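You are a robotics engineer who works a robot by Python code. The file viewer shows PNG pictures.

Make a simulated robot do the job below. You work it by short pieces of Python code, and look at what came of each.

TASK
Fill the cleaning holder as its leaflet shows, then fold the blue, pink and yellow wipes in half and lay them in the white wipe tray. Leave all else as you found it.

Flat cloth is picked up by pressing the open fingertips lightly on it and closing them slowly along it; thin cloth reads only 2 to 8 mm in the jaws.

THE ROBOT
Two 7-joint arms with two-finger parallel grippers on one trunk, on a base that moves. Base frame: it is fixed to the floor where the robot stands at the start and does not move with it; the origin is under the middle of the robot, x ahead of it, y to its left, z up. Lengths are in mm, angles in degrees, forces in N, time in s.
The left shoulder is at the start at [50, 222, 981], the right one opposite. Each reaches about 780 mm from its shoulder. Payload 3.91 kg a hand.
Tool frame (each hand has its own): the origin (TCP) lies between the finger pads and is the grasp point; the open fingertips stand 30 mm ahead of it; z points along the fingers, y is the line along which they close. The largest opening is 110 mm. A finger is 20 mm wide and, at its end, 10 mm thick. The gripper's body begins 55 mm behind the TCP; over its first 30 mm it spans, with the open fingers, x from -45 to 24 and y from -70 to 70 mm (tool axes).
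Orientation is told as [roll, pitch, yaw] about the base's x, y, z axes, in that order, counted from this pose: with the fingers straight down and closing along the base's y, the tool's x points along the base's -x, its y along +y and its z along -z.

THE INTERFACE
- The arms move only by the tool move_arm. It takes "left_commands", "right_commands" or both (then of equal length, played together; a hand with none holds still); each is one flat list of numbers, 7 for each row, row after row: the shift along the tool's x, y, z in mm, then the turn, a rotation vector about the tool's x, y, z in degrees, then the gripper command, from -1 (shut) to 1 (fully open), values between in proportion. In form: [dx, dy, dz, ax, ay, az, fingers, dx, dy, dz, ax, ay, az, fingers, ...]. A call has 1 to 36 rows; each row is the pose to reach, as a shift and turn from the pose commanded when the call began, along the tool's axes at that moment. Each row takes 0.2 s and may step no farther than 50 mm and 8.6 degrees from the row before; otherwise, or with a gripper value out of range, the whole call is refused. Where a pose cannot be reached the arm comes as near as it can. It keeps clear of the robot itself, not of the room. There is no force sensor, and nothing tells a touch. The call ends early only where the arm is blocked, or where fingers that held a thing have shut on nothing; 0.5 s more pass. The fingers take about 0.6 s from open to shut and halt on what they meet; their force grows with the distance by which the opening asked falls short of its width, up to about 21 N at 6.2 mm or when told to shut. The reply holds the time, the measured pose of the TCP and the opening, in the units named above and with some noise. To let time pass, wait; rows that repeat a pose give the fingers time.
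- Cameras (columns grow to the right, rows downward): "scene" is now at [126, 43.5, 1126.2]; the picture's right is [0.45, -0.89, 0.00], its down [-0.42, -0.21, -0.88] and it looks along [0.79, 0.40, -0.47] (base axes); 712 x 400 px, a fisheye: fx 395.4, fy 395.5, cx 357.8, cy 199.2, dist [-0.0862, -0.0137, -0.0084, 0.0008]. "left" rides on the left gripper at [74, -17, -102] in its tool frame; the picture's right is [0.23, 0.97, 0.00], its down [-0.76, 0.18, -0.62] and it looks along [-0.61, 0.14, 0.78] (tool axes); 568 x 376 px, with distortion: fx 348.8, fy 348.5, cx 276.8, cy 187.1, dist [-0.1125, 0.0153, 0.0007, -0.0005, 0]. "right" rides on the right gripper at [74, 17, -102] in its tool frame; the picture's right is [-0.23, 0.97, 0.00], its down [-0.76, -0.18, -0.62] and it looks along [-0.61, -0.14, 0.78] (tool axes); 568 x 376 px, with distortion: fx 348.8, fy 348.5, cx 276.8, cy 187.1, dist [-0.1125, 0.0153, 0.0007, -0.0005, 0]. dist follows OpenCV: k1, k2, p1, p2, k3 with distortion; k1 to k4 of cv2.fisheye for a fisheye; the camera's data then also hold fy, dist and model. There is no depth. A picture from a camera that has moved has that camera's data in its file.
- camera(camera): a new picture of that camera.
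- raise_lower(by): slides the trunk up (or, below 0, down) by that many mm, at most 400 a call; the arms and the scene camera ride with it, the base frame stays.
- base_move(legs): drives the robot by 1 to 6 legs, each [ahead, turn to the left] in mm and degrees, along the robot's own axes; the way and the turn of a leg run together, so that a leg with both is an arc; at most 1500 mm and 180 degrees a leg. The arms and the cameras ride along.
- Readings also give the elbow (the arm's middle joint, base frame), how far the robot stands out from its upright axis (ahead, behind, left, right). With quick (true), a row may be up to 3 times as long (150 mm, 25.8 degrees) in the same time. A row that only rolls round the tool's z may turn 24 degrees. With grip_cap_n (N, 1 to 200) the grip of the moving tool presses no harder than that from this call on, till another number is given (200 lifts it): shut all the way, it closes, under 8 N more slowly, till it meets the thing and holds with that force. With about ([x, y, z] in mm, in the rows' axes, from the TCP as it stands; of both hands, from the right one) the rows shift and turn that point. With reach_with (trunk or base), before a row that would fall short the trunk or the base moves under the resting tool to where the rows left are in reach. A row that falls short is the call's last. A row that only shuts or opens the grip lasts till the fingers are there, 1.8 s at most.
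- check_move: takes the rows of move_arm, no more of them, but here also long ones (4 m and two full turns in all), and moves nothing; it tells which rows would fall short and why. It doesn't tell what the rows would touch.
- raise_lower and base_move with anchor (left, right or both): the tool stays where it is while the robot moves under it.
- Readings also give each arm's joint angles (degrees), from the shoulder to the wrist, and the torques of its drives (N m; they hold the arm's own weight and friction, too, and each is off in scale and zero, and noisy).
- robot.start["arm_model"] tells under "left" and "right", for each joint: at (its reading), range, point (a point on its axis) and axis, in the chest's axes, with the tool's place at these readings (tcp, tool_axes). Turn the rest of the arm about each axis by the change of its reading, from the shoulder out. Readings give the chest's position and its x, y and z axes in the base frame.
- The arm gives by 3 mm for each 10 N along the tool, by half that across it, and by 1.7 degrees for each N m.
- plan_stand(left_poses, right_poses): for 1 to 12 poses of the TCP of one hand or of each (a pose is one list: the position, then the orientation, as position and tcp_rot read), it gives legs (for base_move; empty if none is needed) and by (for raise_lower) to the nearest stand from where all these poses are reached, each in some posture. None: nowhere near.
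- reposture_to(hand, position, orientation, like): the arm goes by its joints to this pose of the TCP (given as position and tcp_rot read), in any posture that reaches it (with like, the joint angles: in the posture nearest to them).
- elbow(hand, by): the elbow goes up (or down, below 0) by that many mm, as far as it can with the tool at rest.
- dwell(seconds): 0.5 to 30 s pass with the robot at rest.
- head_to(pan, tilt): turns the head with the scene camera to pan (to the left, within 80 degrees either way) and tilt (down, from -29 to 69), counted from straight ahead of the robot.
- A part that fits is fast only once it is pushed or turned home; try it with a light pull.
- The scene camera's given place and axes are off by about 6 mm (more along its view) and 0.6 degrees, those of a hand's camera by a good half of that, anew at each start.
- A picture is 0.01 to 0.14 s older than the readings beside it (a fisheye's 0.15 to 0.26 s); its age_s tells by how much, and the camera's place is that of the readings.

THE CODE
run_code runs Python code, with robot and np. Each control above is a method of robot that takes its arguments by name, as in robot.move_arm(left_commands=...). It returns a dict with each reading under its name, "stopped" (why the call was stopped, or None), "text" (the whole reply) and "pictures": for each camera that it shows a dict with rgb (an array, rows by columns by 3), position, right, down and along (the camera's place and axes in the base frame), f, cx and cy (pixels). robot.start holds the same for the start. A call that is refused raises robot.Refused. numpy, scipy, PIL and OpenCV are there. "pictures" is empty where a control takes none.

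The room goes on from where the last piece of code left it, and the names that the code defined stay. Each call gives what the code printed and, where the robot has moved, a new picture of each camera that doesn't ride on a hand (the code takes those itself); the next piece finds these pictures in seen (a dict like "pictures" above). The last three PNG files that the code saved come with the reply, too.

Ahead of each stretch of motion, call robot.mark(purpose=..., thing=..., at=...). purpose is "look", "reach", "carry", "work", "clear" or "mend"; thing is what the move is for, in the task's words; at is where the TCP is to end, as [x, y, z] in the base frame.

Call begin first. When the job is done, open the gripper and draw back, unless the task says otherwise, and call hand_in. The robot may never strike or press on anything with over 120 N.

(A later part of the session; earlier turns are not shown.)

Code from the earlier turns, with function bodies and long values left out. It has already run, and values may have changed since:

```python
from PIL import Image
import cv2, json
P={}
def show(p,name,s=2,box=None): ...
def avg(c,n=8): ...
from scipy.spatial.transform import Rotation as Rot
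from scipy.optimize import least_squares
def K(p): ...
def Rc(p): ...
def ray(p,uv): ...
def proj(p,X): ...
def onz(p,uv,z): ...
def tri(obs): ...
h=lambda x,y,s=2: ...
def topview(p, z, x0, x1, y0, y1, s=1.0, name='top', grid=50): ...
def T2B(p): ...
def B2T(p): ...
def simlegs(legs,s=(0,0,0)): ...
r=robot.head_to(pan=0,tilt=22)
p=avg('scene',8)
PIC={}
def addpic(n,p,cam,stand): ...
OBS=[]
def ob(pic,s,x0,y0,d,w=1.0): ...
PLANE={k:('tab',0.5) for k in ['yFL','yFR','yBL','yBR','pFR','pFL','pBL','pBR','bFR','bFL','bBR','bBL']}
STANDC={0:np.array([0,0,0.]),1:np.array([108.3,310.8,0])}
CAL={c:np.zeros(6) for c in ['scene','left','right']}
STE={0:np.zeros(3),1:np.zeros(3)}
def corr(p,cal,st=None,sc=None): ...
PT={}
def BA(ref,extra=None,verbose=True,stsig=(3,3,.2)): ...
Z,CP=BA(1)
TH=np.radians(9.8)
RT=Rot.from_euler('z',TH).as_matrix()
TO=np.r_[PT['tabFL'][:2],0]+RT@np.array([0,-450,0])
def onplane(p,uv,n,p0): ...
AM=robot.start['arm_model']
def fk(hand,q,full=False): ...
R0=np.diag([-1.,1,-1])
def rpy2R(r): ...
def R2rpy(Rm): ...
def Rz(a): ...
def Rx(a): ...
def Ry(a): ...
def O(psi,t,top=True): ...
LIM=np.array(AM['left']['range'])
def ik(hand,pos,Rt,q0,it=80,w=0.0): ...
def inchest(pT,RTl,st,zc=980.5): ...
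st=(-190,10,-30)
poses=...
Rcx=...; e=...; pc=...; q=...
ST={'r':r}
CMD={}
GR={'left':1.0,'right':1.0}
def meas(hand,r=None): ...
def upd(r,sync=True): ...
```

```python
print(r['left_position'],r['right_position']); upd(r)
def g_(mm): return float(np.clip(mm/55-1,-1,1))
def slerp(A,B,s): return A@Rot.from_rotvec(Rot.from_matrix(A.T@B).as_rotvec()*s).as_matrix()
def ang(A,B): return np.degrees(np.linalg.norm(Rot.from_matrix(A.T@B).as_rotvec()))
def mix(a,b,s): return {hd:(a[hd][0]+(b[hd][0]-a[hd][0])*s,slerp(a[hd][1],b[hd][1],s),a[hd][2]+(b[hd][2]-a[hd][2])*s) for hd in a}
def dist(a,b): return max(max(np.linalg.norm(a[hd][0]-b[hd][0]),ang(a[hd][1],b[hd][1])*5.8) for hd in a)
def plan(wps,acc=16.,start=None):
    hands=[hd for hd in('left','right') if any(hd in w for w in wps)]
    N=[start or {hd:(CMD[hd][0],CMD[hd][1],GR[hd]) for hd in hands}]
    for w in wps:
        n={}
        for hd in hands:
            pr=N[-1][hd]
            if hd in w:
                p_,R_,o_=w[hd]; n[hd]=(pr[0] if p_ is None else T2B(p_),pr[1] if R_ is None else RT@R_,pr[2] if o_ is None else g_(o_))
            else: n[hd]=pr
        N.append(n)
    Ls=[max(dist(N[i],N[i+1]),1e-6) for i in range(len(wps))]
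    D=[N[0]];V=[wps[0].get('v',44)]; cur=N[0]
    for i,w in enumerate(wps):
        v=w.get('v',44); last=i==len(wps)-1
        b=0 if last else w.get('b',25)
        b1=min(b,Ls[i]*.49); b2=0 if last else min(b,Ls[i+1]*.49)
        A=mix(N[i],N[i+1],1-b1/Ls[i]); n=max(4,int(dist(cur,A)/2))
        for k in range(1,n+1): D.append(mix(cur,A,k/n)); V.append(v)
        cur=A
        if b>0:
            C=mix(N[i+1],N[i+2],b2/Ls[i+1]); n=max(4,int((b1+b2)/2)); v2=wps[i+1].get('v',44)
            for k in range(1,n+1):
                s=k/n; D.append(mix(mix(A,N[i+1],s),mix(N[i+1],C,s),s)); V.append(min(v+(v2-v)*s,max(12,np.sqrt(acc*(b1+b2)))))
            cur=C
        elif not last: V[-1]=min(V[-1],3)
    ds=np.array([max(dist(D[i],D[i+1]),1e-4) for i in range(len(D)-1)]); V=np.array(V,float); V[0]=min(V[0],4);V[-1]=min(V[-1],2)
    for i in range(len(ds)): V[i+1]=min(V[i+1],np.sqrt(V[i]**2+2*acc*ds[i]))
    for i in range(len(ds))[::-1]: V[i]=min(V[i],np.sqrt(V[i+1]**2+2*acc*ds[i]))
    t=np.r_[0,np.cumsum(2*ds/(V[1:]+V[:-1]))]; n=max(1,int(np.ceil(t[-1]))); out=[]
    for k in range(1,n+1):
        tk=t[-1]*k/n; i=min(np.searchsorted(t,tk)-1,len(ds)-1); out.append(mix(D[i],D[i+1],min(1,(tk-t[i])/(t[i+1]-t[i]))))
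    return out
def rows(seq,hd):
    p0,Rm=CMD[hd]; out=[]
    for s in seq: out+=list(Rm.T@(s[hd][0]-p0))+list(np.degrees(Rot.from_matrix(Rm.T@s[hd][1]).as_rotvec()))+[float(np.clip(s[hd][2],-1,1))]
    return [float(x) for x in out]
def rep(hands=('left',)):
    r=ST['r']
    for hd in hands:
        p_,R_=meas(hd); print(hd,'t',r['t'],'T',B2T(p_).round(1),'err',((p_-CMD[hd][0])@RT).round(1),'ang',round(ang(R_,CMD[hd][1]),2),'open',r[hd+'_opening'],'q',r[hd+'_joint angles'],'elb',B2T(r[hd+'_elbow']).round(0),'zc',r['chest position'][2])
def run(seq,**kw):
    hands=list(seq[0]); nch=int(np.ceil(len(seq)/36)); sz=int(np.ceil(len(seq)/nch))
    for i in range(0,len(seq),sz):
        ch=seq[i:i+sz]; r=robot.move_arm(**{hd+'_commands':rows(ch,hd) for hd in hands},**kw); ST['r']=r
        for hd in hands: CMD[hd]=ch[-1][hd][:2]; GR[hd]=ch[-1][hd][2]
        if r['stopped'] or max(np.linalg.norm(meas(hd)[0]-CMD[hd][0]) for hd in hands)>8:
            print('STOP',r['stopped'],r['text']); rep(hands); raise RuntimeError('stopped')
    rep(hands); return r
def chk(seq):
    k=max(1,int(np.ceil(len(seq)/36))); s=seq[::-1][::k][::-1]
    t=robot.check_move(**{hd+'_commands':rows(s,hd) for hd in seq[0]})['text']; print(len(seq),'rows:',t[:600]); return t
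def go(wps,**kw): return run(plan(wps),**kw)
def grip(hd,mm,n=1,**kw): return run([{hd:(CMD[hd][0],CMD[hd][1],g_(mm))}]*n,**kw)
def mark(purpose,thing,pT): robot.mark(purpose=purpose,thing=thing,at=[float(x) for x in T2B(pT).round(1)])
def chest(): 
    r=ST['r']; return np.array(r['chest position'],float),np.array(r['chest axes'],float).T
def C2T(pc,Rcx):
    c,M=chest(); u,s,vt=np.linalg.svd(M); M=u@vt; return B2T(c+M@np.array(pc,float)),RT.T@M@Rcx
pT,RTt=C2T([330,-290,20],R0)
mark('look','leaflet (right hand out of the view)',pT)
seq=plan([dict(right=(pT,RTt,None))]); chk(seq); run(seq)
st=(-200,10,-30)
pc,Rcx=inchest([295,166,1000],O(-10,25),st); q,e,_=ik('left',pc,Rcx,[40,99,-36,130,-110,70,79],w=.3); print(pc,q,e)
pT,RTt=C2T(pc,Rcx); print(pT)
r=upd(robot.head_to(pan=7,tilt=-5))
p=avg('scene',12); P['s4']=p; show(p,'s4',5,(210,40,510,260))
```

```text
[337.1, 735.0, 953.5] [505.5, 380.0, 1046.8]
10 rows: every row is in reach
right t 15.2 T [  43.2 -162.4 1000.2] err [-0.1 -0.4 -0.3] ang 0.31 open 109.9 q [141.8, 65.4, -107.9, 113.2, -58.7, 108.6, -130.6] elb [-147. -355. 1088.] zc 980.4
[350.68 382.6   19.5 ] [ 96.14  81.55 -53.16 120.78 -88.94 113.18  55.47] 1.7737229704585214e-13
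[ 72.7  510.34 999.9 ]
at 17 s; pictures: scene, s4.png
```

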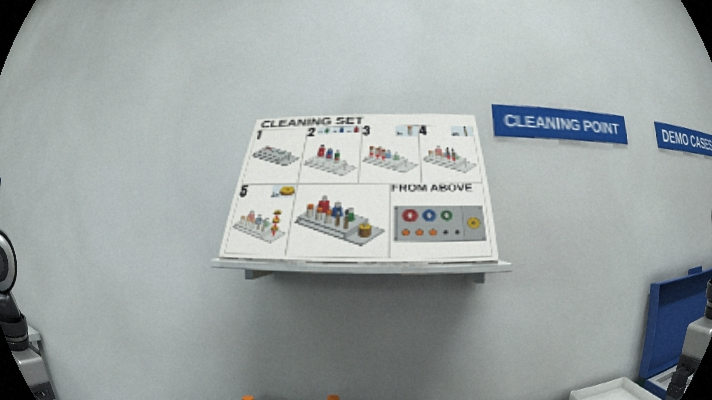

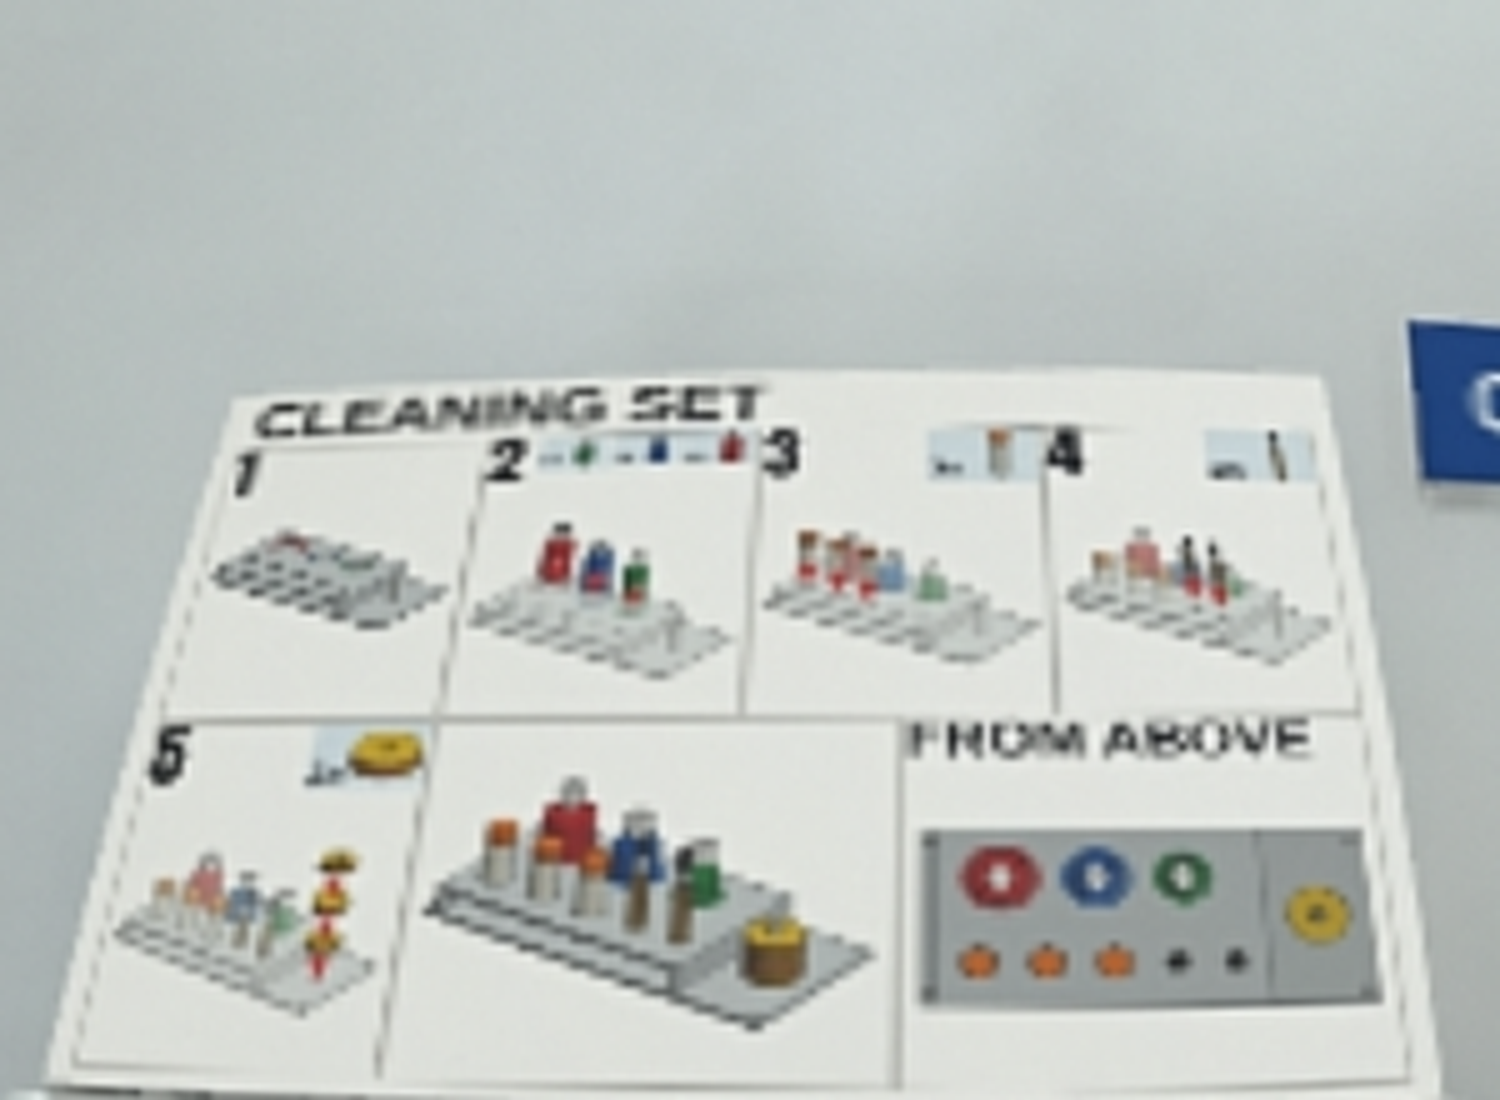

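```python
mark('reach','green bottle',[295,166,985])
r=upd(robot.raise_lower(by=60))
pc,Rcx=inchest([295,166,985],O(-10,25),st,1040.5); q,e,_=ik('left',pc,Rcx,[40,99,-36,130,-110,70,79],w=.5); print(pc,q,e)
pT,RTt=C2T(pc,Rcx)
r=upd(robot.reposture_to(hand='left',position=[float(x) for x in T2B(pT)],orientation=[float(x) for x in R2rpy(RT@RTt)],like=[float(x) for x in q]))
print(r['text'])
c,M=chest(); cT=B2T(c); hd0=np.degrees(np.arctan2(M[1,0],M[0,0])-TH); print(cT,hd0)
def arcto(cT,hd0,st):
    d=np.array(st[:2])-cT[:2]; ch=np.degrees(np.arctan2(d[1],d[0])); L=np.linalg.norm(d)
    a=2*(st[2]-ch); s=L*np.radians(a/2)/np.sin(np.radians(a/2))
    return [[0,float(st[2]-a-hd0)],[float(s),float(a)]]
legs=arcto(cT,hd0,st); print(legs,simlegs(legs,(cT[0],cT[1],hd0)))
P['L3']=avg('left',4); show(P['L3'],'L3')
```

```text
[350.68 382.6  -55.5 ] [ 22.42 114.48  -7.89 129.44 -82.93  72.84  55.85] 1.335913970888904e-13
t: 23.6
left_position: [394.1, 744.2, 984.0]
left_tcp_rot: [0.2, 25.1, -150.9]
left_opening: 109.9
left_joint angles: [22.9, 114.8, -8.7, 129.6, -82.9, 72.2, 55.7]
left_joint torques: [4.63, 10.89, 4.59, -2.09, -0.49, -0.12, -0.08]
left_elbow: [51.0, 802.0, 1161.0]
right_position: [480.2, 76.4, 1060.1]
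right_tcp_rot: [0.0, -0.2, 9.3]
right_opening: 109.9
right_joint angles: [142.4, 65.2, -108.7, 113.1, -58.6, 108.3, -130.7]
right_joint torques: [8.2, -4.98, 4.51, -2.43, 0.02, -0.02, 0.01]
right_elbow: [325.0, -145.0, 1149.0]
trunk travel left (down, up): [-283.0, 200.0]
robot x, y, heading: [111.5, 312.9, 9.1]
stands out: [390.0, 290.0, 570.0, 550.0]
chest position: [108.3, 310.7, 1040.4]
chest axes: [[0.9875, 0.1575, 0.0], [-0.1575, 0.9875, -0.0001], [-0.0001, 0.0001, 1.0]]
head pan, tilt: [6.9, -5.0]
[-283.   132.2 1040.4] -0.7380117011078846
[[0, -80.89302891151532], [152.8466551391562, 51.631040612623195]] (np.float64(-200.0), np.float64(10.0), np.float64(-30.000000000000004))
at 24 s; pictures: scene, L3.png
```

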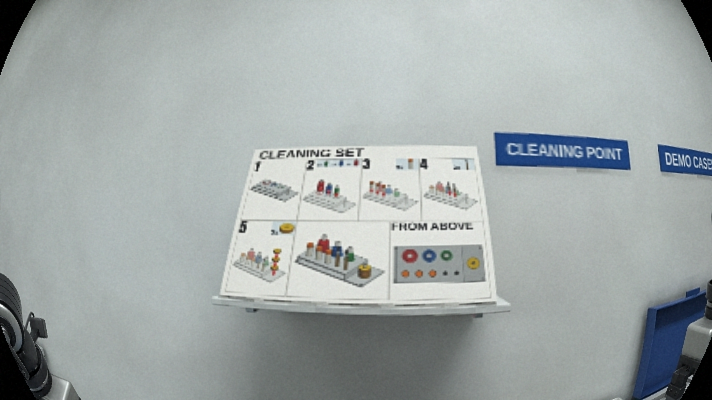

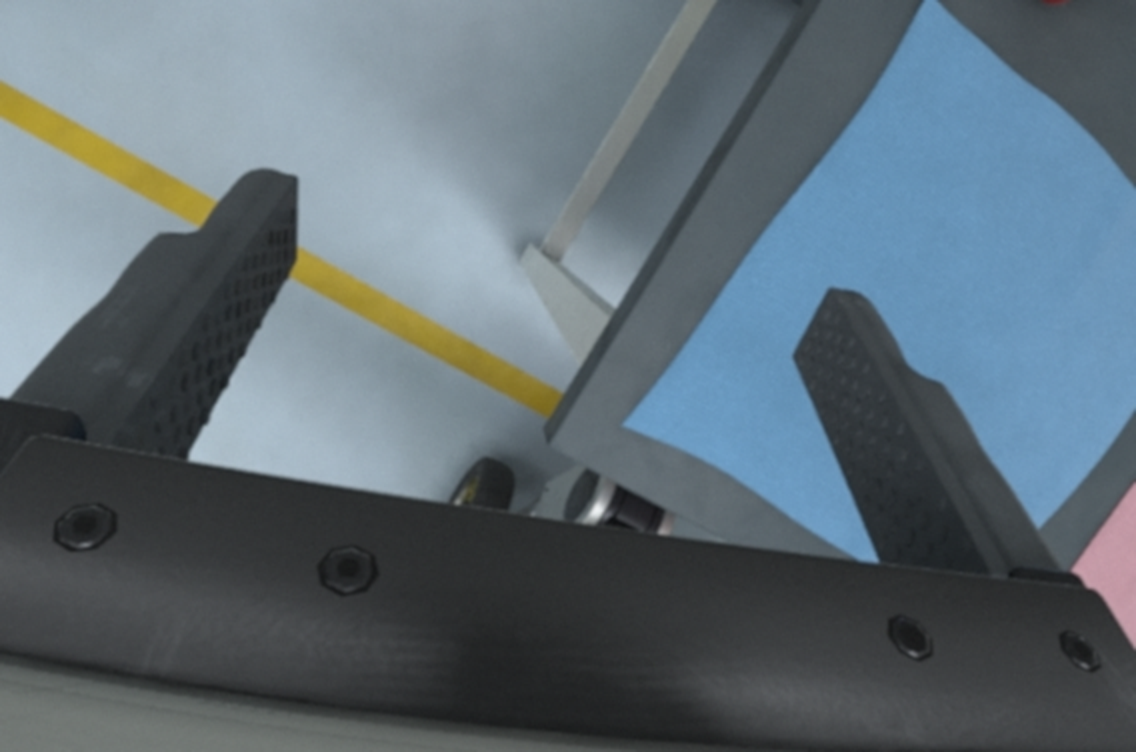

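```python
r=upd(robot.base_move(legs=legs)); print(r['text'])
c,M=chest(); print(B2T(c),np.degrees(np.arctan2(M[1,0],M[0,0])-TH))
r=upd(robot.head_to(pan=36,tilt=38))
P['s5']=avg('scene',8); P['L4']=avg('left',6); show(P['s5'],'s5'); show(P['L4'],'L4'); rep()
```

```text
t: 29.9
left_position: [668.8, 447.5, 984.2]
left_tcp_rot: [0.2, 25.1, -179.9]
left_opening: 109.9
left_joint angles: [22.9, 114.8, -8.7, 129.6, -82.9, 72.2, 55.7]
left_joint torques: [3.78, 10.03, 5.04, -2.37, -0.45, -0.07, -0.05]
left_elbow: [397.0, 664.0, 1160.0]
right_position: [420.7, -178.6, 1060.1]
right_tcp_rot: [0.0, -0.2, -19.6]
right_opening: 109.9
right_joint angles: [142.3, 65.3, -108.4, 113.2, -58.6, 108.5, -130.6]
right_joint torques: [8.75, -4.41, 4.28, -2.21, -0.03, -0.06, -0.03]
right_elbow: [178.0, -297.0, 1148.0]
trunk travel left (down, up): [-282.0, 200.0]
robot x, y, heading: [213.1, 202.2, -19.8]
stands out: [390.0, 290.0, 570.0, 550.0]
chest position: [209.3, 206.5, 1040.4]
chest axes: [[0.9405, -0.3398, 0.0001], [0.3398, 0.9405, 0.0002], [-0.0001, -0.0002, 1.0]]
head pan, tilt: [6.9, -5.0]
[-201.21   12.33 1040.4 ] -29.66464505868479
left t 31.4 T [292.8 171.8 984.1] err [0. 0. 0.] ang 0.0 open 109.9 q [22.9, 114.8, -8.7, 129.6, -82.9, 72.2, 55.7] elb [  62.  431. 1160.] zc 1040.4
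at 31 s; pictures: scene, s5.png, L4.png
```

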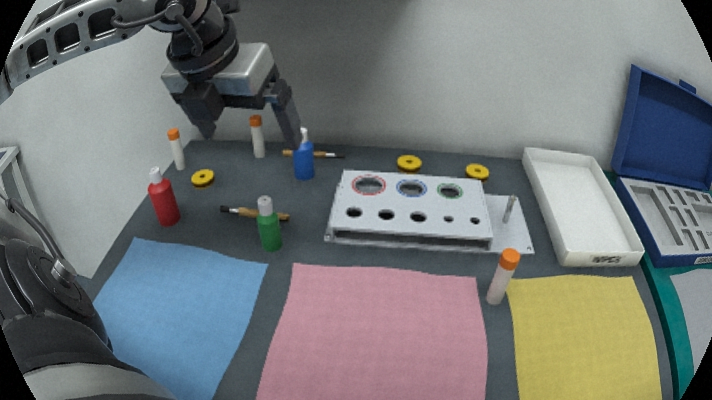

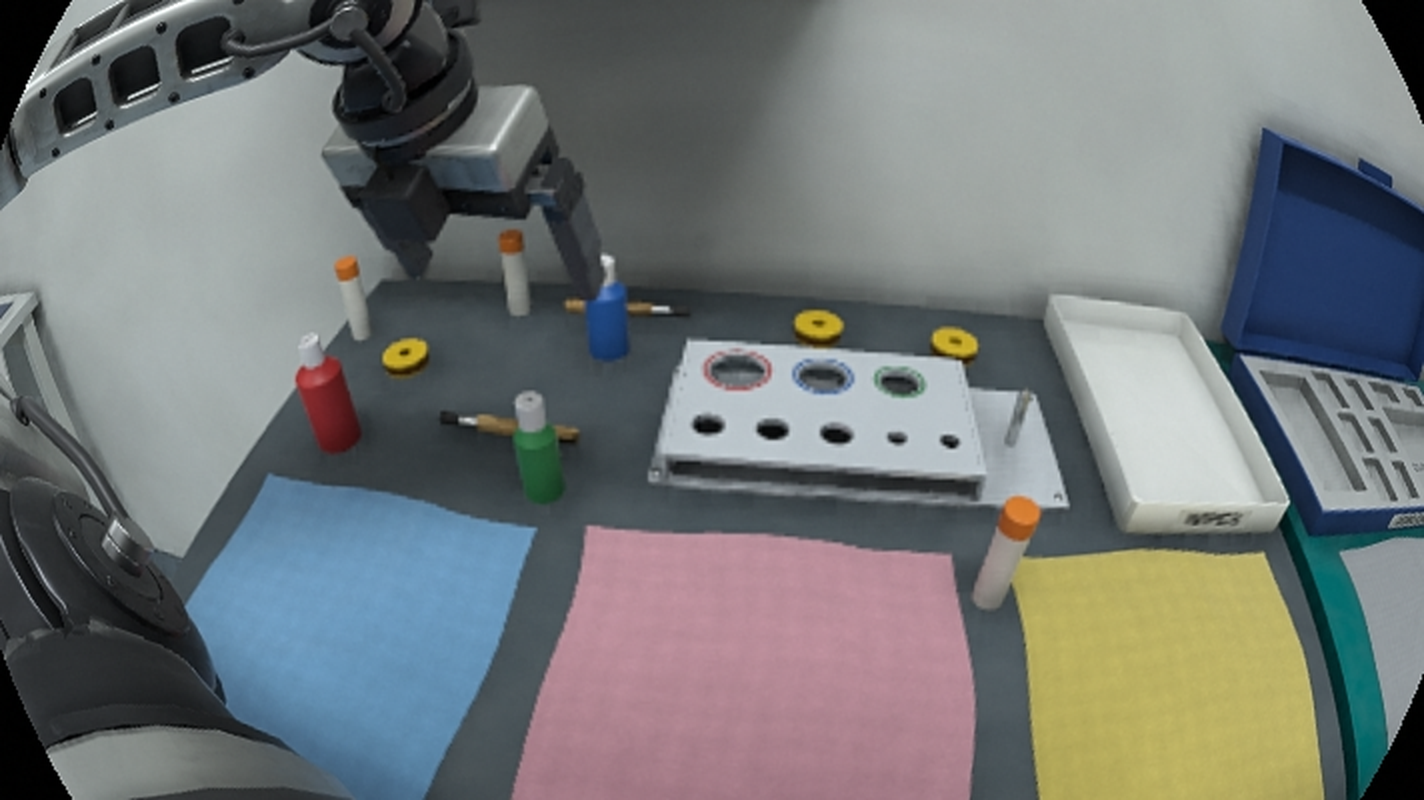

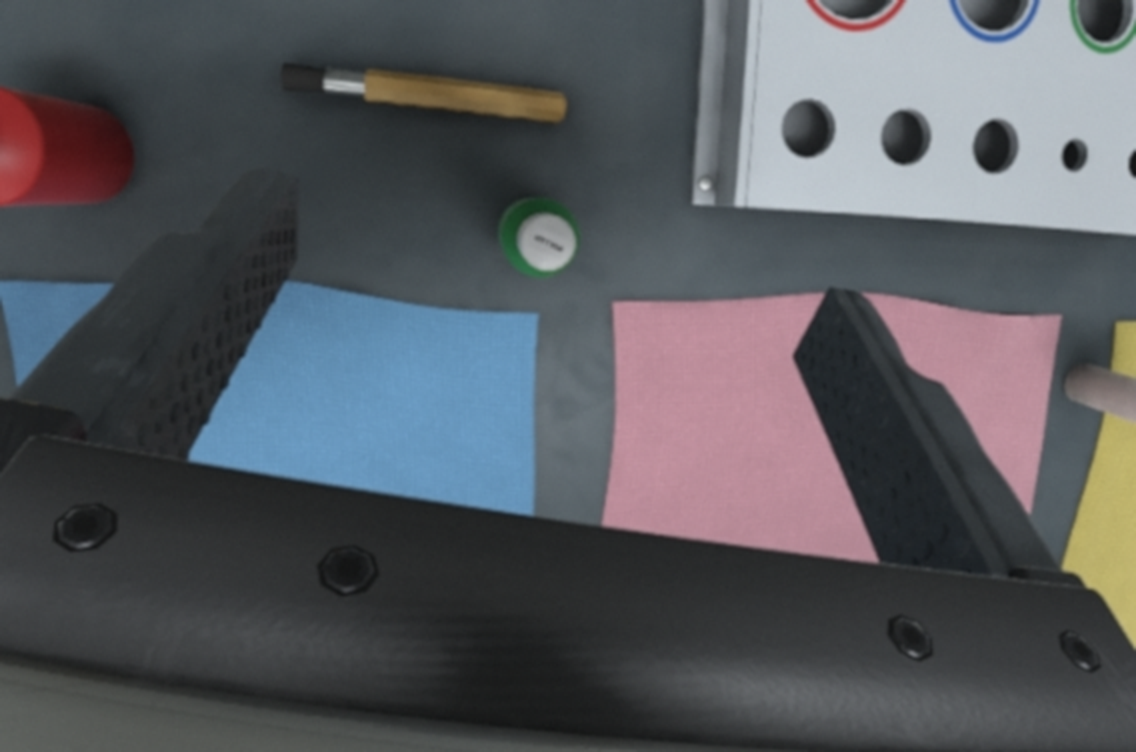

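```python
from scipy.ndimage import map_coordinates, gaussian_filter
STANDC[2]=np.r_[chest()[0][:2],0]; STE[2]=np.zeros(3)
addpic('L3',P['L3'],'left',1); addpic('s5',P['s5'],'scene',2); addpic('L4',P['L4'],'left',2)
ob('L3',2,0,0,{'bFL':(622,426),'tabFL':(551,441)})
ob('L4',2,0,0,{'gT':(547,242),'h1':(808,128),'h2':(906,137),'h3':(996,146),'h4':(1074,155),'bBR':(539,313),'pBL':(612,302),'pBR':(1062,315),'yBL':(1115,321),'br1tip':(282,76),'br1end':(566,107)})
ob('s5',2,0,0,{'hR':(738,370),'hB':(823,376),'hG':(900,382),'h1':(708,424),'h2':(772,429),'h3':(837,434),'h4':(897,438),'h5':(950,441),'gT':(529,398),'rT':(309,339),'t1':(346,262),'t2':(511,235),'t3':(1020,508),'d1':(405,351),'d2':(819,322),'d3':(955,340),'bBL':(269,474),'bBR':(537,527),'pBL':(586,526),'pBR':(951,554),'yBL':(1013,557),'yBR':(1266,552),'tabBL':(380,280),'pegB':(1011,443),'br2tip':(690,313),'br2end':(566,304),'br1tip':(440,416),'br1end':(579,435),'trFL':(1130,504),'trFR':(1290,505),'trBL':(1049,294),'trBR':(1185,310)})
Z,CP=BA(2)
def circ(p,cT,r0,dr=2.0,sign=-1,ch=None,arc=None,ridge=False,n=72,it=3):
    """fit a horizontal circle near centre cT (table frame); sign=+1: brighter outward"""
    img=p['rgb'].astype(float); g=img.mean(2) if ch is None else img@np.array(ch,float)
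    c=np.array(cT,float); r=r0
    a=np.radians(np.linspace(0,360,n,endpoint=False) if arc is None else np.linspace(arc[0],arc[1],n))
    for k in range(it):
        rr=np.linspace(r-dr,r+dr,41)
        X=c+np.stack([np.cos(a)[:,None]*rr,np.sin(a)[:,None]*rr,0*a[:,None]*rr],-1)
        uv=proj(p,X.reshape(-1,3)@RT.T+TO); v=map_coordinates(g,[uv[:,1],uv[:,0]],order=3,mode='nearest').reshape(len(a),-1)
        ins=((uv[:,0]>1)&(uv[:,0]<g.shape[1]-2)&(uv[:,1]>1)&(uv[:,1]<g.shape[0]-2)).reshape(len(a),-1).all(1)
        d=sign*(gaussian_filter(v,(0,2)) if ridge else np.gradient(gaussian_filter(v,(0,1.5)),axis=1))
        j=d.argmax(1); ok=(j>0)&(j<40)&ins
        pts=X[np.arange(len(a)),j][ok][:,:2]
        s=least_squares(lambda x:np.hypot(*(pts-x[:2]).T)-x[2],np.r_[c[:2],r],loss='soft_l1',f_scale=.15)
        c[:2]=s.x[:2]; r=s.x[2]
    return c,r,np.median(np.abs(s.fun)),int(ok.sum())
for pn in ['L4','R2','s5']:
    for n,r0 in [('h1',12),('h2',12),('h3',12),('h4',7.5)]:
        print(pn,n,B2T(PT[n]).round(1),circ(CP[pn],B2T(PT[n]),r0,2.5,1))
print(circ(CP['L4'],B2T(PT['gT']),10,2.5,-1),B2T(PT['gT']))
show(P['L4'],'L4z',6,(330,0,568,150))
```

```text
cal {'scene': array([ 1.28, -5.65, -6.71, -0.01,  0.1 , -0.37]), 'left': array([-2.46,  0.87,  1.34, -0.12, -0.02, -0.04]), 'right': array([-2.12, -1.9 , -3.68,  0.02, -0.11,  0.19])} 
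st {0: array([-1.65,  0.81, -0.15]), 1: array([-0.45, -0.01,  0.06]), 2: array([0., 0., 0.])} 
z {'disc': np.float64(795.1128984224608), 'tab': np.float64(782.771181641298), 'top': np.float64(815.9249694147904), 'tray': np.float64(824.3525665193215), 'tube': np.float64(865.9473662186404)}
L rms 0.5 []
L2 rms 0.06 []
L3 rms 1.0 [('bFL', [0.4, -1.3]), ('tabFL', [-0.4, 1.5])]
L4 rms 0.4 [('yBL', [1.4, -0.3])]
R rms 0.34 []
R2 rms 0.37 [('pBL', [-0.1, -1.4])]
S rms 0.5 [('tabBL', [-1.5, 0.1]), ('trFR', [-2.0, -1.3]), ('trBL', [-1.3, -1.3])]
s1 rms 0.32 []
s2 rms 0.29 []
s3 rms 0.27 []
s5 rms 0.53 [('yBL', [-3.6, 0.1])]
L4 h1 [354.3  52.5 815.9] (array([354.52,  52.33, 815.87]), np.float64(11.9697610316953), np.float64(0.10758783349449086), 72)
L4 h2 [354.3   6.3 816. ] (array([354.69,   6.23, 815.95]), np.float64(11.93632176462409), np.float64(0.1167481163727011), 72)
L4 h3 [354.5 -39.9 815.9] (array([354.71, -39.91, 815.91]), np.float64(11.863244974377567), np.float64(0.12157923751637512), 72)
L4 h4 [354.6 -83.9 815.9] (array([354.86, -84.11, 815.9 ]), np.float64(7.170909434125772), np.float64(0.06253978366661128), 72)
R2 h1 [354.3  52.5 815.9] (array([354.97,  52.07, 815.87]), np.float64(11.796573162868926), np.float64(0.11821218939098355), 72)
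R2 h2 [354.3   6.3 816. ] (array([355.17,   5.98, 815.95]), np.float64(11.897467293220004), np.float64(0.11908738158541254), 72)
R2 h3 [354.5 -39.9 815.9] (array([355.37, -40.23, 815.91]), np.float64(11.738891555179853), np.float64(0.1213227582084162), 72)
R2 h4 [354.6 -83.9 815.9] (array([355.38, -84.49, 815.9 ]), np.float64(7.240540745156332), np.float64(0.12258674568587224), 72)
s5 h1 [354.3  52.5 815.9] (array([354.55,  52.5 , 815.87]), np.float64(11.241428813967323), np.float64(0.6135559502440806), 72)
s5 h2 [354.3   6.3 816. ] (array([354.52,   6.54, 815.95]), np.float64(11.636543359399965), np.float64(0.36550089547754006), 72)
s5 h3 [354.5 -39.9 815.9] (array([355.1 , -39.28, 815.91]), np.float64(11.764589270316971), np.float64(0.4883681573801004), 72)
s5 h4 [354.6 -83.9 815.9] (array([355.32, -83.46, 815.9 ]), np.float64(6.8276967162921585), np.float64(0.5166875282159298), 72)
(array([304.94, 166.01, 866.11]), np.float64(9.810032241138567), np.float64(0.22822794349513842), 72) [304.88 165.5  866.11]
at 31 s; pictures: L4z.png
```

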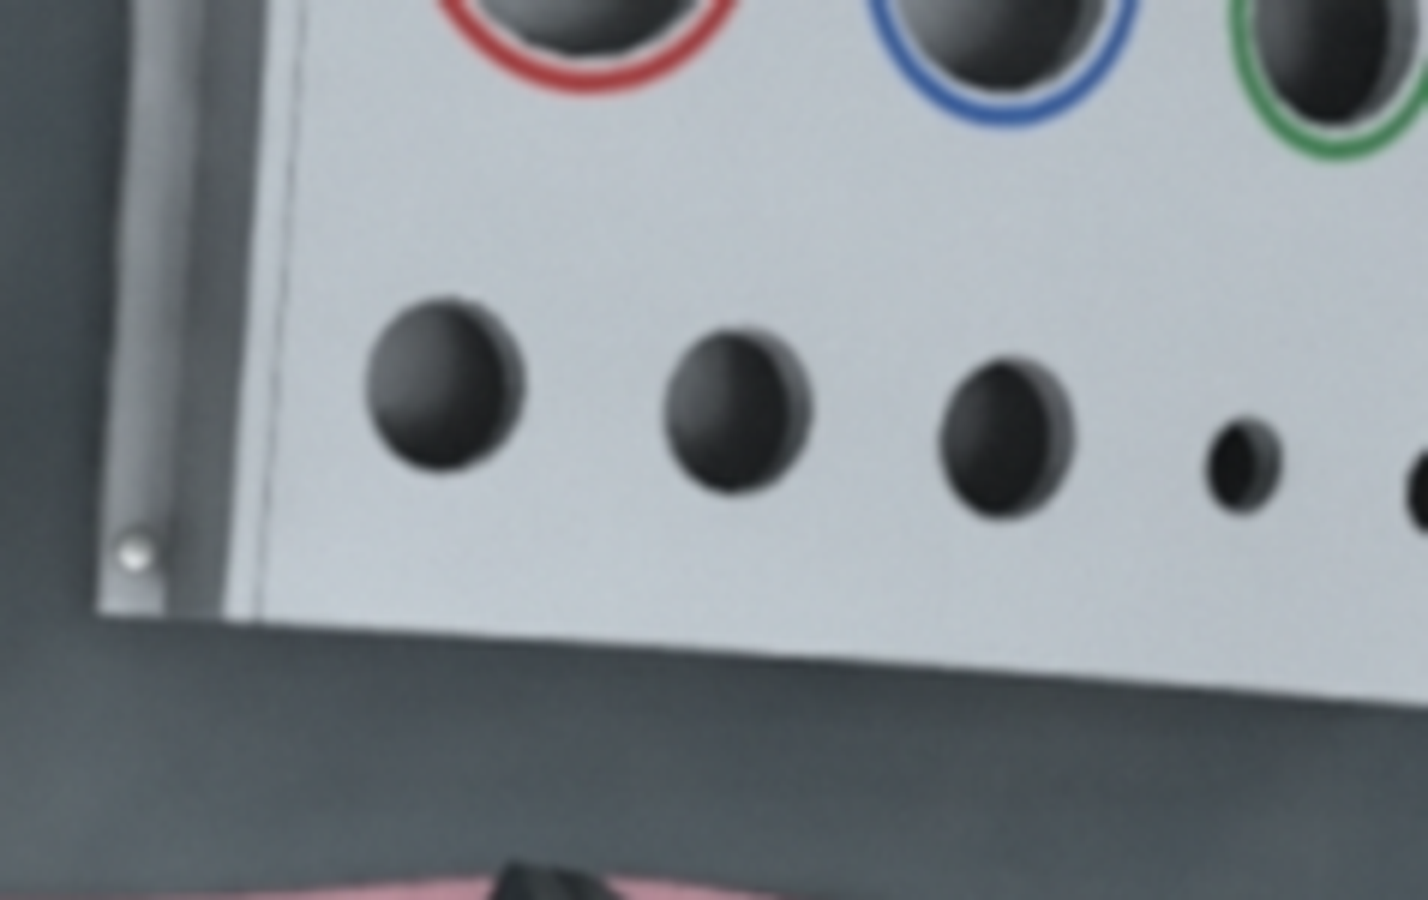

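```python
OBS[:]=[o for o in OBS if not ((o[0],o[1]) in [('s5','yBL'),('L3','tabFL'),('L','tabFL'),('S','trFR'),('S','trBL'),('S','trFL'),('S','trBR')])]
# nominal camera-in-tool from a picture + readings
def camtool(p,pos,Rm):
    q=dict(p); q['position']=Rm.T@(p['position']-pos); M=Rc(p)@Rm; q['right'],q['down'],q['along']=M; return q
CT={'left':camtool(P['left'],*meas('left',robot.start)),'right':camtool(P['right'],*meas('right',robot.start))}
q4=camtool(P['L4'],*meas('left'))
for q in (CT['left'],q4,CT['right']): print(q['position'],Rc(q).round(4).tolist())
def overlay(p,polys,name,s=4,box=None,col=(255,0,0)):
    im=Image.fromarray(p['rgb']); box=box or (0,0,im.width,im.height); im=im.crop(box); im=np.array(im.resize((int(im.width*s),int(im.height*s)),Image.BICUBIC))
    if OV.get('gam'): im=(255*(im/255.)**OV['gam']).astype(np.uint8)
    for X in polys:
        uv=(proj(p,X)-box[:2]+.5)*s-.5
        if len(uv)==1: cv2.drawMarker(im,tuple(int(round(a)) for a in uv[0]),col,0,12,1)
        else: cv2.polylines(im,[np.round(uv*16).astype(np.int32)],False,col,1,cv2.LINE_AA,4)
    Image.fromarray(im).save(name+'.png')
OV={'gam':.55}
def seg(a,b,n=10): return np.linspace(a,b,n)
def fingers(w): 
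    return [np.r_[seg([10,s*w/2,-20],[10,s*w/2,30]),seg([10,s*w/2,30],[-10,s*w/2,30]),seg([-10,s*w/2,30],[-10,s*w/2,-20])] for s in(1,-1)]
q=corr(CT['left'],CAL['left']); q['rgb']=P['left']['rgb']
overlay(q,fingers(110),'fa',6,(60,70,200,250)); overlay(q,fingers(110),'fb',6,(370,120,540,300))
```

```text
[  74.   -16.9 -101.5] [[0.226, 0.9741, 0.0007], [-0.7616, 0.1772, -0.6234], [-0.6074, 0.1404, 0.7819]]
[  73.83  -17.46 -101.41] [[0.226, 0.9741, -0.0009], [-0.762, 0.1762, -0.6232], [-0.6069, 0.1415, 0.7821]]
[  74.23   17.59 -101.63] [[-0.2287, 0.9735, -0.0001], [-0.7612, -0.1789, -0.6233], [-0.6068, -0.1425, 0.7819]]
at 31 s; pictures: fa.png, fb.png
```

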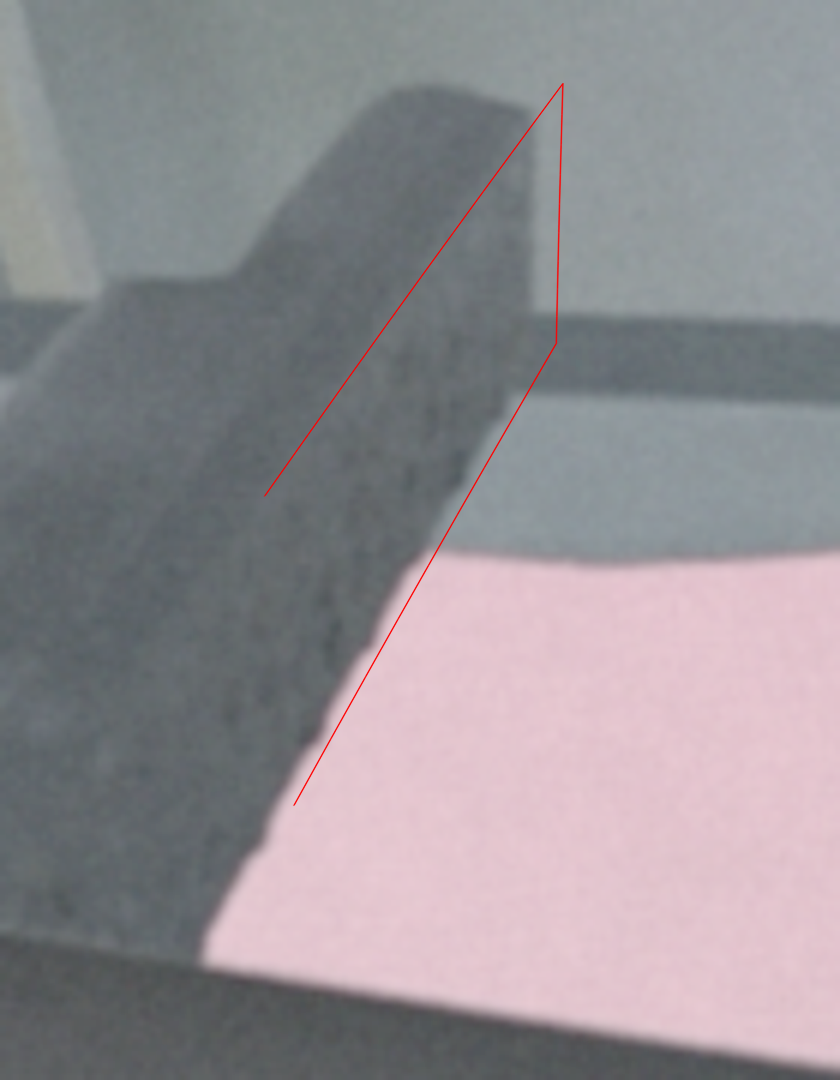

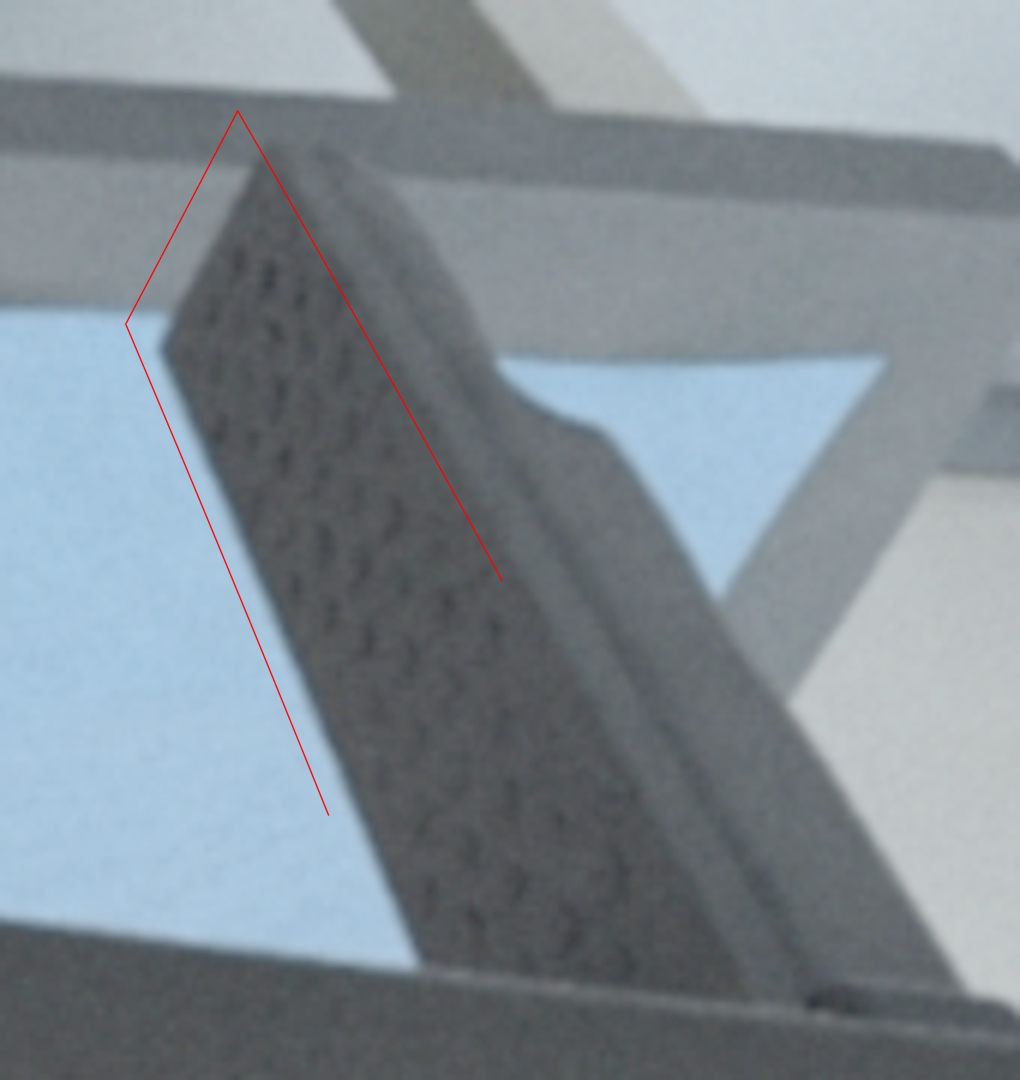

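```python
for i in range(3):
    p=robot.camera(camera='left')['pictures']['left']; print(p['position'],Rc(p)[2].round(4).tolist())
def crops(items,name,s=10,w=40):
    ims=[]
    for p,(x,y) in items:
        x0,y0=int(x-w/2),int(y-w/2); im=np.array(Image.fromarray(p['rgb']).crop((x0,y0,x0+w,y0+w)).resize((w*s,w*s),Image.BICUBIC)); im=(255*(im/255.)**.55).astype(np.uint8)
        cv2.putText(im,f'{x0},{y0}',(3,15),0,.5,(255,0,0),1); ims.append(im)
    while len(ims)%4: ims.append(ims[0]*0)
    Image.fromarray(np.vstack([np.hstack(ims[i:i+4]) for i in range(0,len(ims),4)])).save(name+'.png')
crops([(P['L3'],(148,88)),(P['L3'],(148,129)),(P['L3'],(415,145)),(P['L3'],(397,178)),(P['R2'],(153,153)),(P['right'],(171,186)),(P['R2'],(410,100)),(P['right'],(410,141))],'cr')
def screw(p,uv):
    g=p['rgb'].astype(float).mean(2); a=np.linspace(0,2*np.pi,48,endpoint=False); best=None
    from scipy.optimize import minimize
    def sc(x):
        L=np.array([[x[2],x[4]],[x[4],x[3]]]); d=np.c_[np.cos(a),np.sin(a)]@L
        f=lambda k:map_coordinates(g,[x[1]+k*d[:,1],x[0]+k*d[:,0]],order=1).mean()
        return f(1)-.5*(f(.8)+f(1.2))
    rs=[minimize(sc,[uv[0],uv[1],r1,r2,r3],method='Nelder-Mead',options=dict(xatol=.01,fatol=.001,initial_simplex=np.array([uv[0],uv[1],r1,r2,r3])+np.r_[np.zeros((1,5)),np.eye(5)])) for r1,r2,r3 in[(14,11,0),(10,10,0),(9,9,2),(9,9,-2),(13,11,-1),(13,11,1)]]
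    b=min(rs,key=lambda s:s.fun); return b.x
SC={}
for cam,p,l in [('left',P['L3'],[(85,526),(348,570),(909,637),(1081,651)]),('right',P['R2'],[(108,661),(276,648),(793,581),(1026,541)])]:
    SC[cam]=[screw(p,h(*uv)) for uv in l]
    for uv,s in zip(l,SC[cam]): print(cam,np.round(h(*uv),1),s)
```

```text
[ 692.8  465.6 1107.2] [-0.2175, -0.145, -0.9652]
[ 692.8  465.6 1107.2] [-0.2175, -0.145, -0.9652]
[ 692.8  465.6 1107.2] [-0.2175, -0.145, -0.9652]
left [ 42.2 262.8] [ 41.95 263.    14.73  11.38  -1.35]
left [173.8 284.8] [173.53 284.48  13.51  11.98  -0.22]
left [454.2 318.2] [455.   318.5   10.27  10.43   2.2 ]
left [540.2 325.2] [539.81 325.04   8.92   9.65   2.72]
right [ 53.8 330.2] [ 53.82 330.28   8.91   9.07  -2.21]
right [137.8 323.8] [137.18 323.03   9.78   9.97  -1.56]
right [396.2 290.2] [396.2  289.72  12.28  10.75   0.41]
right [512.8 270.2] [512.55 269.84  12.91  10.21   1.22]
at 31 s; pictures: cr.png
```

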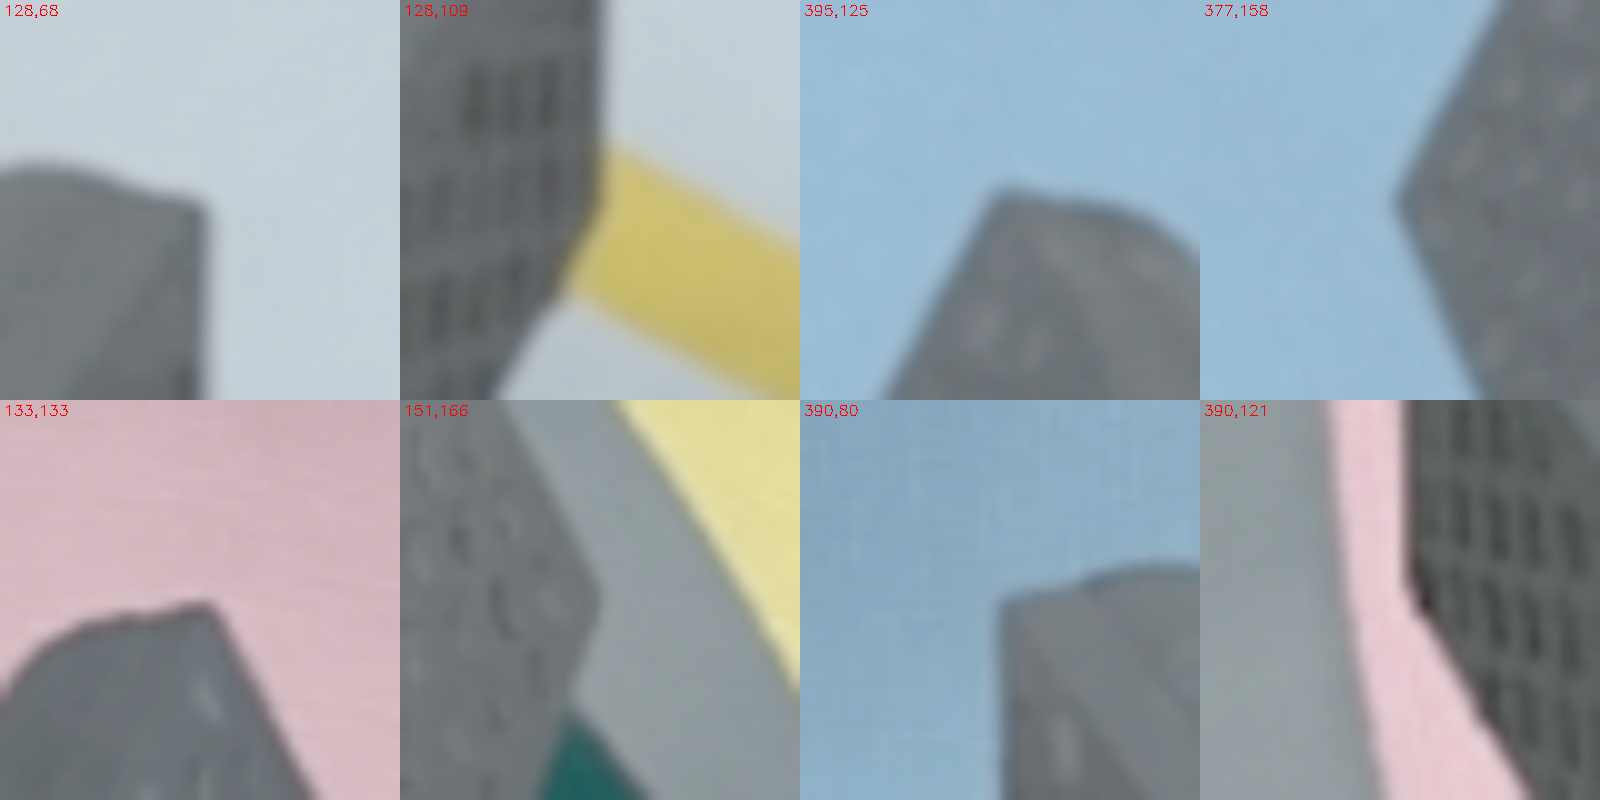

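```python
for cam,s in(('left',1),('right',-1)):
    q=CT[cam]; q['position']=np.array([74.,-17.1*s,-101.5]); q['right']=np.array([.2260*s,.9741,0]); q['along']=np.array([-.6074,.1409*s,.7818]); q['down']=np.cross(q['along'],q['right'])
FC={'left':np.array([(148.4,87.7),(148.1,128.5),(414.3,143.0),(395.9,177.8)]),'right':np.array([(153.7,152.4),(171.0,185.0),(409.3,99.7),(409.8,139.0)])}
XE=np.array([9.5,55,28.5, 24,-62,22,50.])
def toolres(cal,xe):
    r=[]
    for cam in('left','right'):
        q=corr(CT[cam],cal[cam])
        Xf=[[xe[0],-xe[1],xe[2]],[-xe[0],-xe[1],xe[2]],[xe[0],xe[1],xe[2]],[-xe[0],xe[1],xe[2]]]
        Xs=[[xe[3],y,xe[4]] for y in(-xe[6],-xe[5],xe[5],xe[6])]
        r.append((proj(q,Xf)-FC[cam]).ravel()/.5); r.append((proj(q,Xs)-np.array(SC[cam])[:,:2]).ravel()/.5)
    r.append([(xe[0]-9.7)/.7,(xe[1]-55)/.4,(xe[2]-28.7)/1.0,(xe[3]-22)/5])
    return np.concatenate(r)
from scipy.sparse import lil_matrix
def BA(ref,verbose=True,stsig=(2,2,.15)):
    global XE
    names=sorted({o[1] for o in OBS}); pl=sorted({PLANE[n][0] for n in names if n in PLANE}); sts=[s for s in STANDC if s!=ref]
    X0=[]
    for n in names:
        oo=[(PIC[o[0]][0],o[2]) for o in OBS if o[1]==n]
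        X0.append(PT[n] if n in PT else (tri(oo)[0] if len(oo)>1 else onz(oo[0][0],oo[0][1],790)))
    X0=np.array(X0); cams=list(CAL); pics=sorted({o[0] for o in OBS})
    x0=np.r_[np.concatenate([CAL[c] for c in cams]),XE,np.zeros(3*len(sts)),[np.mean([X0[i,2]-PLANE[n][1] for i,n in enumerate(names) if PLANE.get(n,('',))[0]==g]) for g in pl],np.zeros(6*len(pics)),X0.ravel()]
    idx={n:i for i,n in enumerate(names)}
    G={pn:([idx[o[1]] for o in OBS if o[0]==pn],np.array([o[2] for o in OBS if o[0]==pn]),np.array([o[3] for o in OBS if o[0]==pn])) for pn in pics}
    def un(x):
        cal={c:x[6*i:6*i+6] for i,c in enumerate(cams)}; xe=x[18:25]; k=25
        st={s:x[k+3*i:k+3*i+3] for i,s in enumerate(sts)}; st[ref]=np.zeros(3); k+=3*len(sts)
        z=dict(zip(pl,x[k:k+len(pl)])); k+=len(pl)
        pe={pn:x[k+6*i:k+6*i+6] for i,pn in enumerate(pics)}; k+=6*len(pics)
        return cal,xe,st,z,pe,x[k:].reshape(-1,3)
    cache={}
    def f(x,det=False):
        cal,xe,st,z,pe,X=un(x); r=[];D={}
        for pn in pics:
            p,c,s=PIC[pn]; key=np.r_[cal[c]+pe[pn],st[s],X[G[pn][0]].ravel()].tobytes()
            if (pn,key) not in cache:
                q=corr(p,cal[c]+pe[pn],st[s],STANDC[s]); cache[pn,key]=(proj(q,X[G[pn][0]])-G[pn][1],q)
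            D[pn]=cache[pn,key]; e=D[pn][0]
            r.append((e*G[pn][2][:,None]).ravel()/.5); r.append(pe[pn]/np.array([.5,.5,.5,.08,.08,.08]))
        if det: return D
        for c in cams: r.append(cal[c]/(np.array([4,4,6,.5,.5,.5])*(1 if c=='scene' else .6)))
        for s in sts: r.append(st[s]/np.array(stsig))
        r.append([(X[idx[n],2]-z[PLANE[n][0]]-PLANE[n][1])/.2 for n in names if n in PLANE])
        key=x[6:25].tobytes()
        if key not in cache: cache[key]=toolres(cal,xe)
        r.append(cache[key])
        return np.concatenate(r)
    s=least_squares(f,x0,loss='soft_l1',f_scale=2,x_scale='jac',max_nfev=30)
    cal,XE,st,z,pe,X=un(s.x); CAL.update(cal); STE.update(st); PT.update({n:X[idx[n]] for n in names})
    D=f(s.x,True)
    if verbose:
        print('cal',cal,'\nxe',XE,'toolres',np.abs(toolres(cal,XE)).max().round(1),'\nst',st,'\nz',{k:round(float(v),1) for k,v in z.items()})
        for pn in pics:
            e=D[pn][0]; print(pn,'rms',np.sqrt((e**2).mean()).round(2),'pe',pe[pn],[(names[i],e[j].round(1).tolist()) for j,i in enumerate(G[pn][0]) if np.abs(e[j]).max()>1.2])
    return z,{pn:D[pn][1] for pn in pics}
def obc(pn,n,r0,dr,sign,w=2.0,q=None,**kw):
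    q=q or CP[pn]; c,r_,e,k=circ(q,B2T(PT[n]),r0,dr,sign,**kw)
    OBS[:]=[o for o in OBS if (o[0],o[1])!=(pn,n)]; OBS.append((pn,n,proj(q,T2B(c))[0],w)); print(pn,n,c.round(2),'r',round(r_,2),'e',round(e,2),k)
for pn in ['L4','R2']:
    for n,r0 in [('h1',12),('h2',12),('h3',12),('h4',7.3)]: obc(pn,n,r0,2,1)
for n,r0 in [('hR',25),('hB',22),('hG',19)]: obc('R2',n,r0,2.5,-1,ridge=True)
obc('L4','gT',9.8,2,-1)
Z,CP=BA(2)
TP=lambda n:B2T(PT[n])
for n in PT: print(n,TP(n).round(1),end='; ')
```

```text
L4 h1 [354.52  52.31 815.87] r 11.98 e 0.09 72
L4 h2 [354.69   6.22 815.95] r 11.93 e 0.1 72
L4 h3 [354.7  -39.92 815.91] r 11.87 e 0.1 72
L4 h4 [354.86 -84.12 815.9 ] r 7.17 e 0.09 72
R2 h1 [354.95  52.06 815.87] r 11.8 e 0.1 72
R2 h2 [355.17   5.98 815.95] r 11.91 e 0.09 72
R2 h3 [355.36 -40.23 815.91] r 11.75 e 0.1 72
R2 h4 [355.38 -84.49 815.9 ] r 7.24 e 0.1 72
R2 hR [423.75  37.1  815.94] r 25.26 e 0.12 72
R2 hB [423.93 -30.35 815.94] r 22.35 e 0.13 72
R2 hG [424.19 -91.76 815.94] r 19.3 e 0.04 47
L4 gT [304.93 166.02 866.11] r 9.81 e 0.21 72
cal {'scene': array([ 0.05, -4.93, -5.65, -0.01,  0.15, -0.4 ]), 'left': array([-3.36,  0.05,  3.62, -0.11,  0.17,  0.06]), 'right': array([-1.61, -2.64, -2.73,  0.1 , -0.  ,  0.15])} 
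xe [  9.44  55.66  27.64  22.81 -66.12  25.21  45.92] toolres 1.7 
st {0: array([-0.83,  0.43, -0.12]), 1: array([ 0.33,  0.3 , -0.02]), 2: array([0., 0., 0.])} 
z {'disc': 794.8, 'tab': 782.3, 'top': 815.4, 'tray': 824.3, 'tube': 865.2}
L rms 0.28 pe [ 0.11  0.05 -0.03 -0.01  0.01 -0.02] []
L2 rms 0.13 pe [-0.19 -0.12 -0.11  0.02 -0.03 -0.01] []
L3 rms 0.17 pe [-0.04 -0.24  0.02  0.04 -0.01 -0.  ] []
L4 rms 0.33 pe [-0.21  0.15 -0.08 -0.02 -0.03 -0.03] []
R rms 0.36 pe [-0.27  0.19 -0.19 -0.05 -0.03  0.04] []
R2 rms 0.32 pe [-0.02 -0.13  0.1   0.03 -0.04 -0.02] []
S rms 0.34 pe [-0.08  0.07 -0.09 -0.02 -0.01 -0.02] [('tabBL', [-1.4, 0.1])]
s1 rms 0.31 pe [-0.05  0.14 -0.14 -0.07 -0.01  0.04] []
s2 rms 0.19 pe [-0.04 -0.33  0.04  0.06 -0.01  0.02] []
s3 rms 0.27 pe [-0.1   0.14  0.06 -0.05 -0.   -0.04] []
s5 rms 0.3 pe [ 0.29 -0.1   0.08  0.08  0.03 -0.01] []
bBL [280.6 410.8 782.8]; bBR [267.6 161.1 782.8]; bFL [ 29.4 425.1 782.8]; bFR [ 16.2 176.6 782.8]; bT [486.5 157.1 872.7]; br1end [359.3 152.6 789.3]; br1tip [367.5 273.6 789.2]; br2end [546.1 214.6 789.3]; br2tip [545.2  93.  789.2]; d1 [445.7 343.5 794.8]; d2 [534.1 -26.9 794.8]; d3 [ 522.7 -154.   794.8]; gT [305.1 166.1 865.1]; h1 [354.3  52.9 815.4]; h2 [354.5   7.  815.4]; h3 [354.5 -39.1 815.4]; h4 [354.6 -83.2 815.4]; h5 [ 354.8 -122.9  815.4]; hB [422.8 -29.1 815.4]; hG [423.1 -90.3 815.4]; hR [422.7  37.8 815.4]; pBL [274.3 126.8 782.9]; pBR [ 274.6 -122.6  782.8]; pFL [ 22.1 128.5 782.7]; pFR [  22.6 -121.   782.8]; pegB [ 391.5 -184.5  787.1]; rT [338.7 363.7 879.6]; shFL [ 406.6  435.7 1131.1]; shFR [ 405.   -28.3 1130. ]; t1 [488.8 417.2 865.2]; t2 [543.7 260.5 865.2]; t3 [ 237.9 -144.1  865.1]; tabBL [594.7 450.8 782.3]; tabFL [ -1.  446.4 782.3]; trBL [ 577.9 -255.7  824.3]; trBR [ 582.7 -427.   824.3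]; trFL [ 288.  -252.5  824.3]; trFR [ 290.5 -423.5  824.3]; yBL [ 273.1 -161.8  782.7]; yBR [ 277.  -411.7  782.8]; yFL [  19.7 -163.6  782.7]; yFR [  23.7 -412.9  782.7];
at 31 s; pictures: none, as the robot has not moved
```

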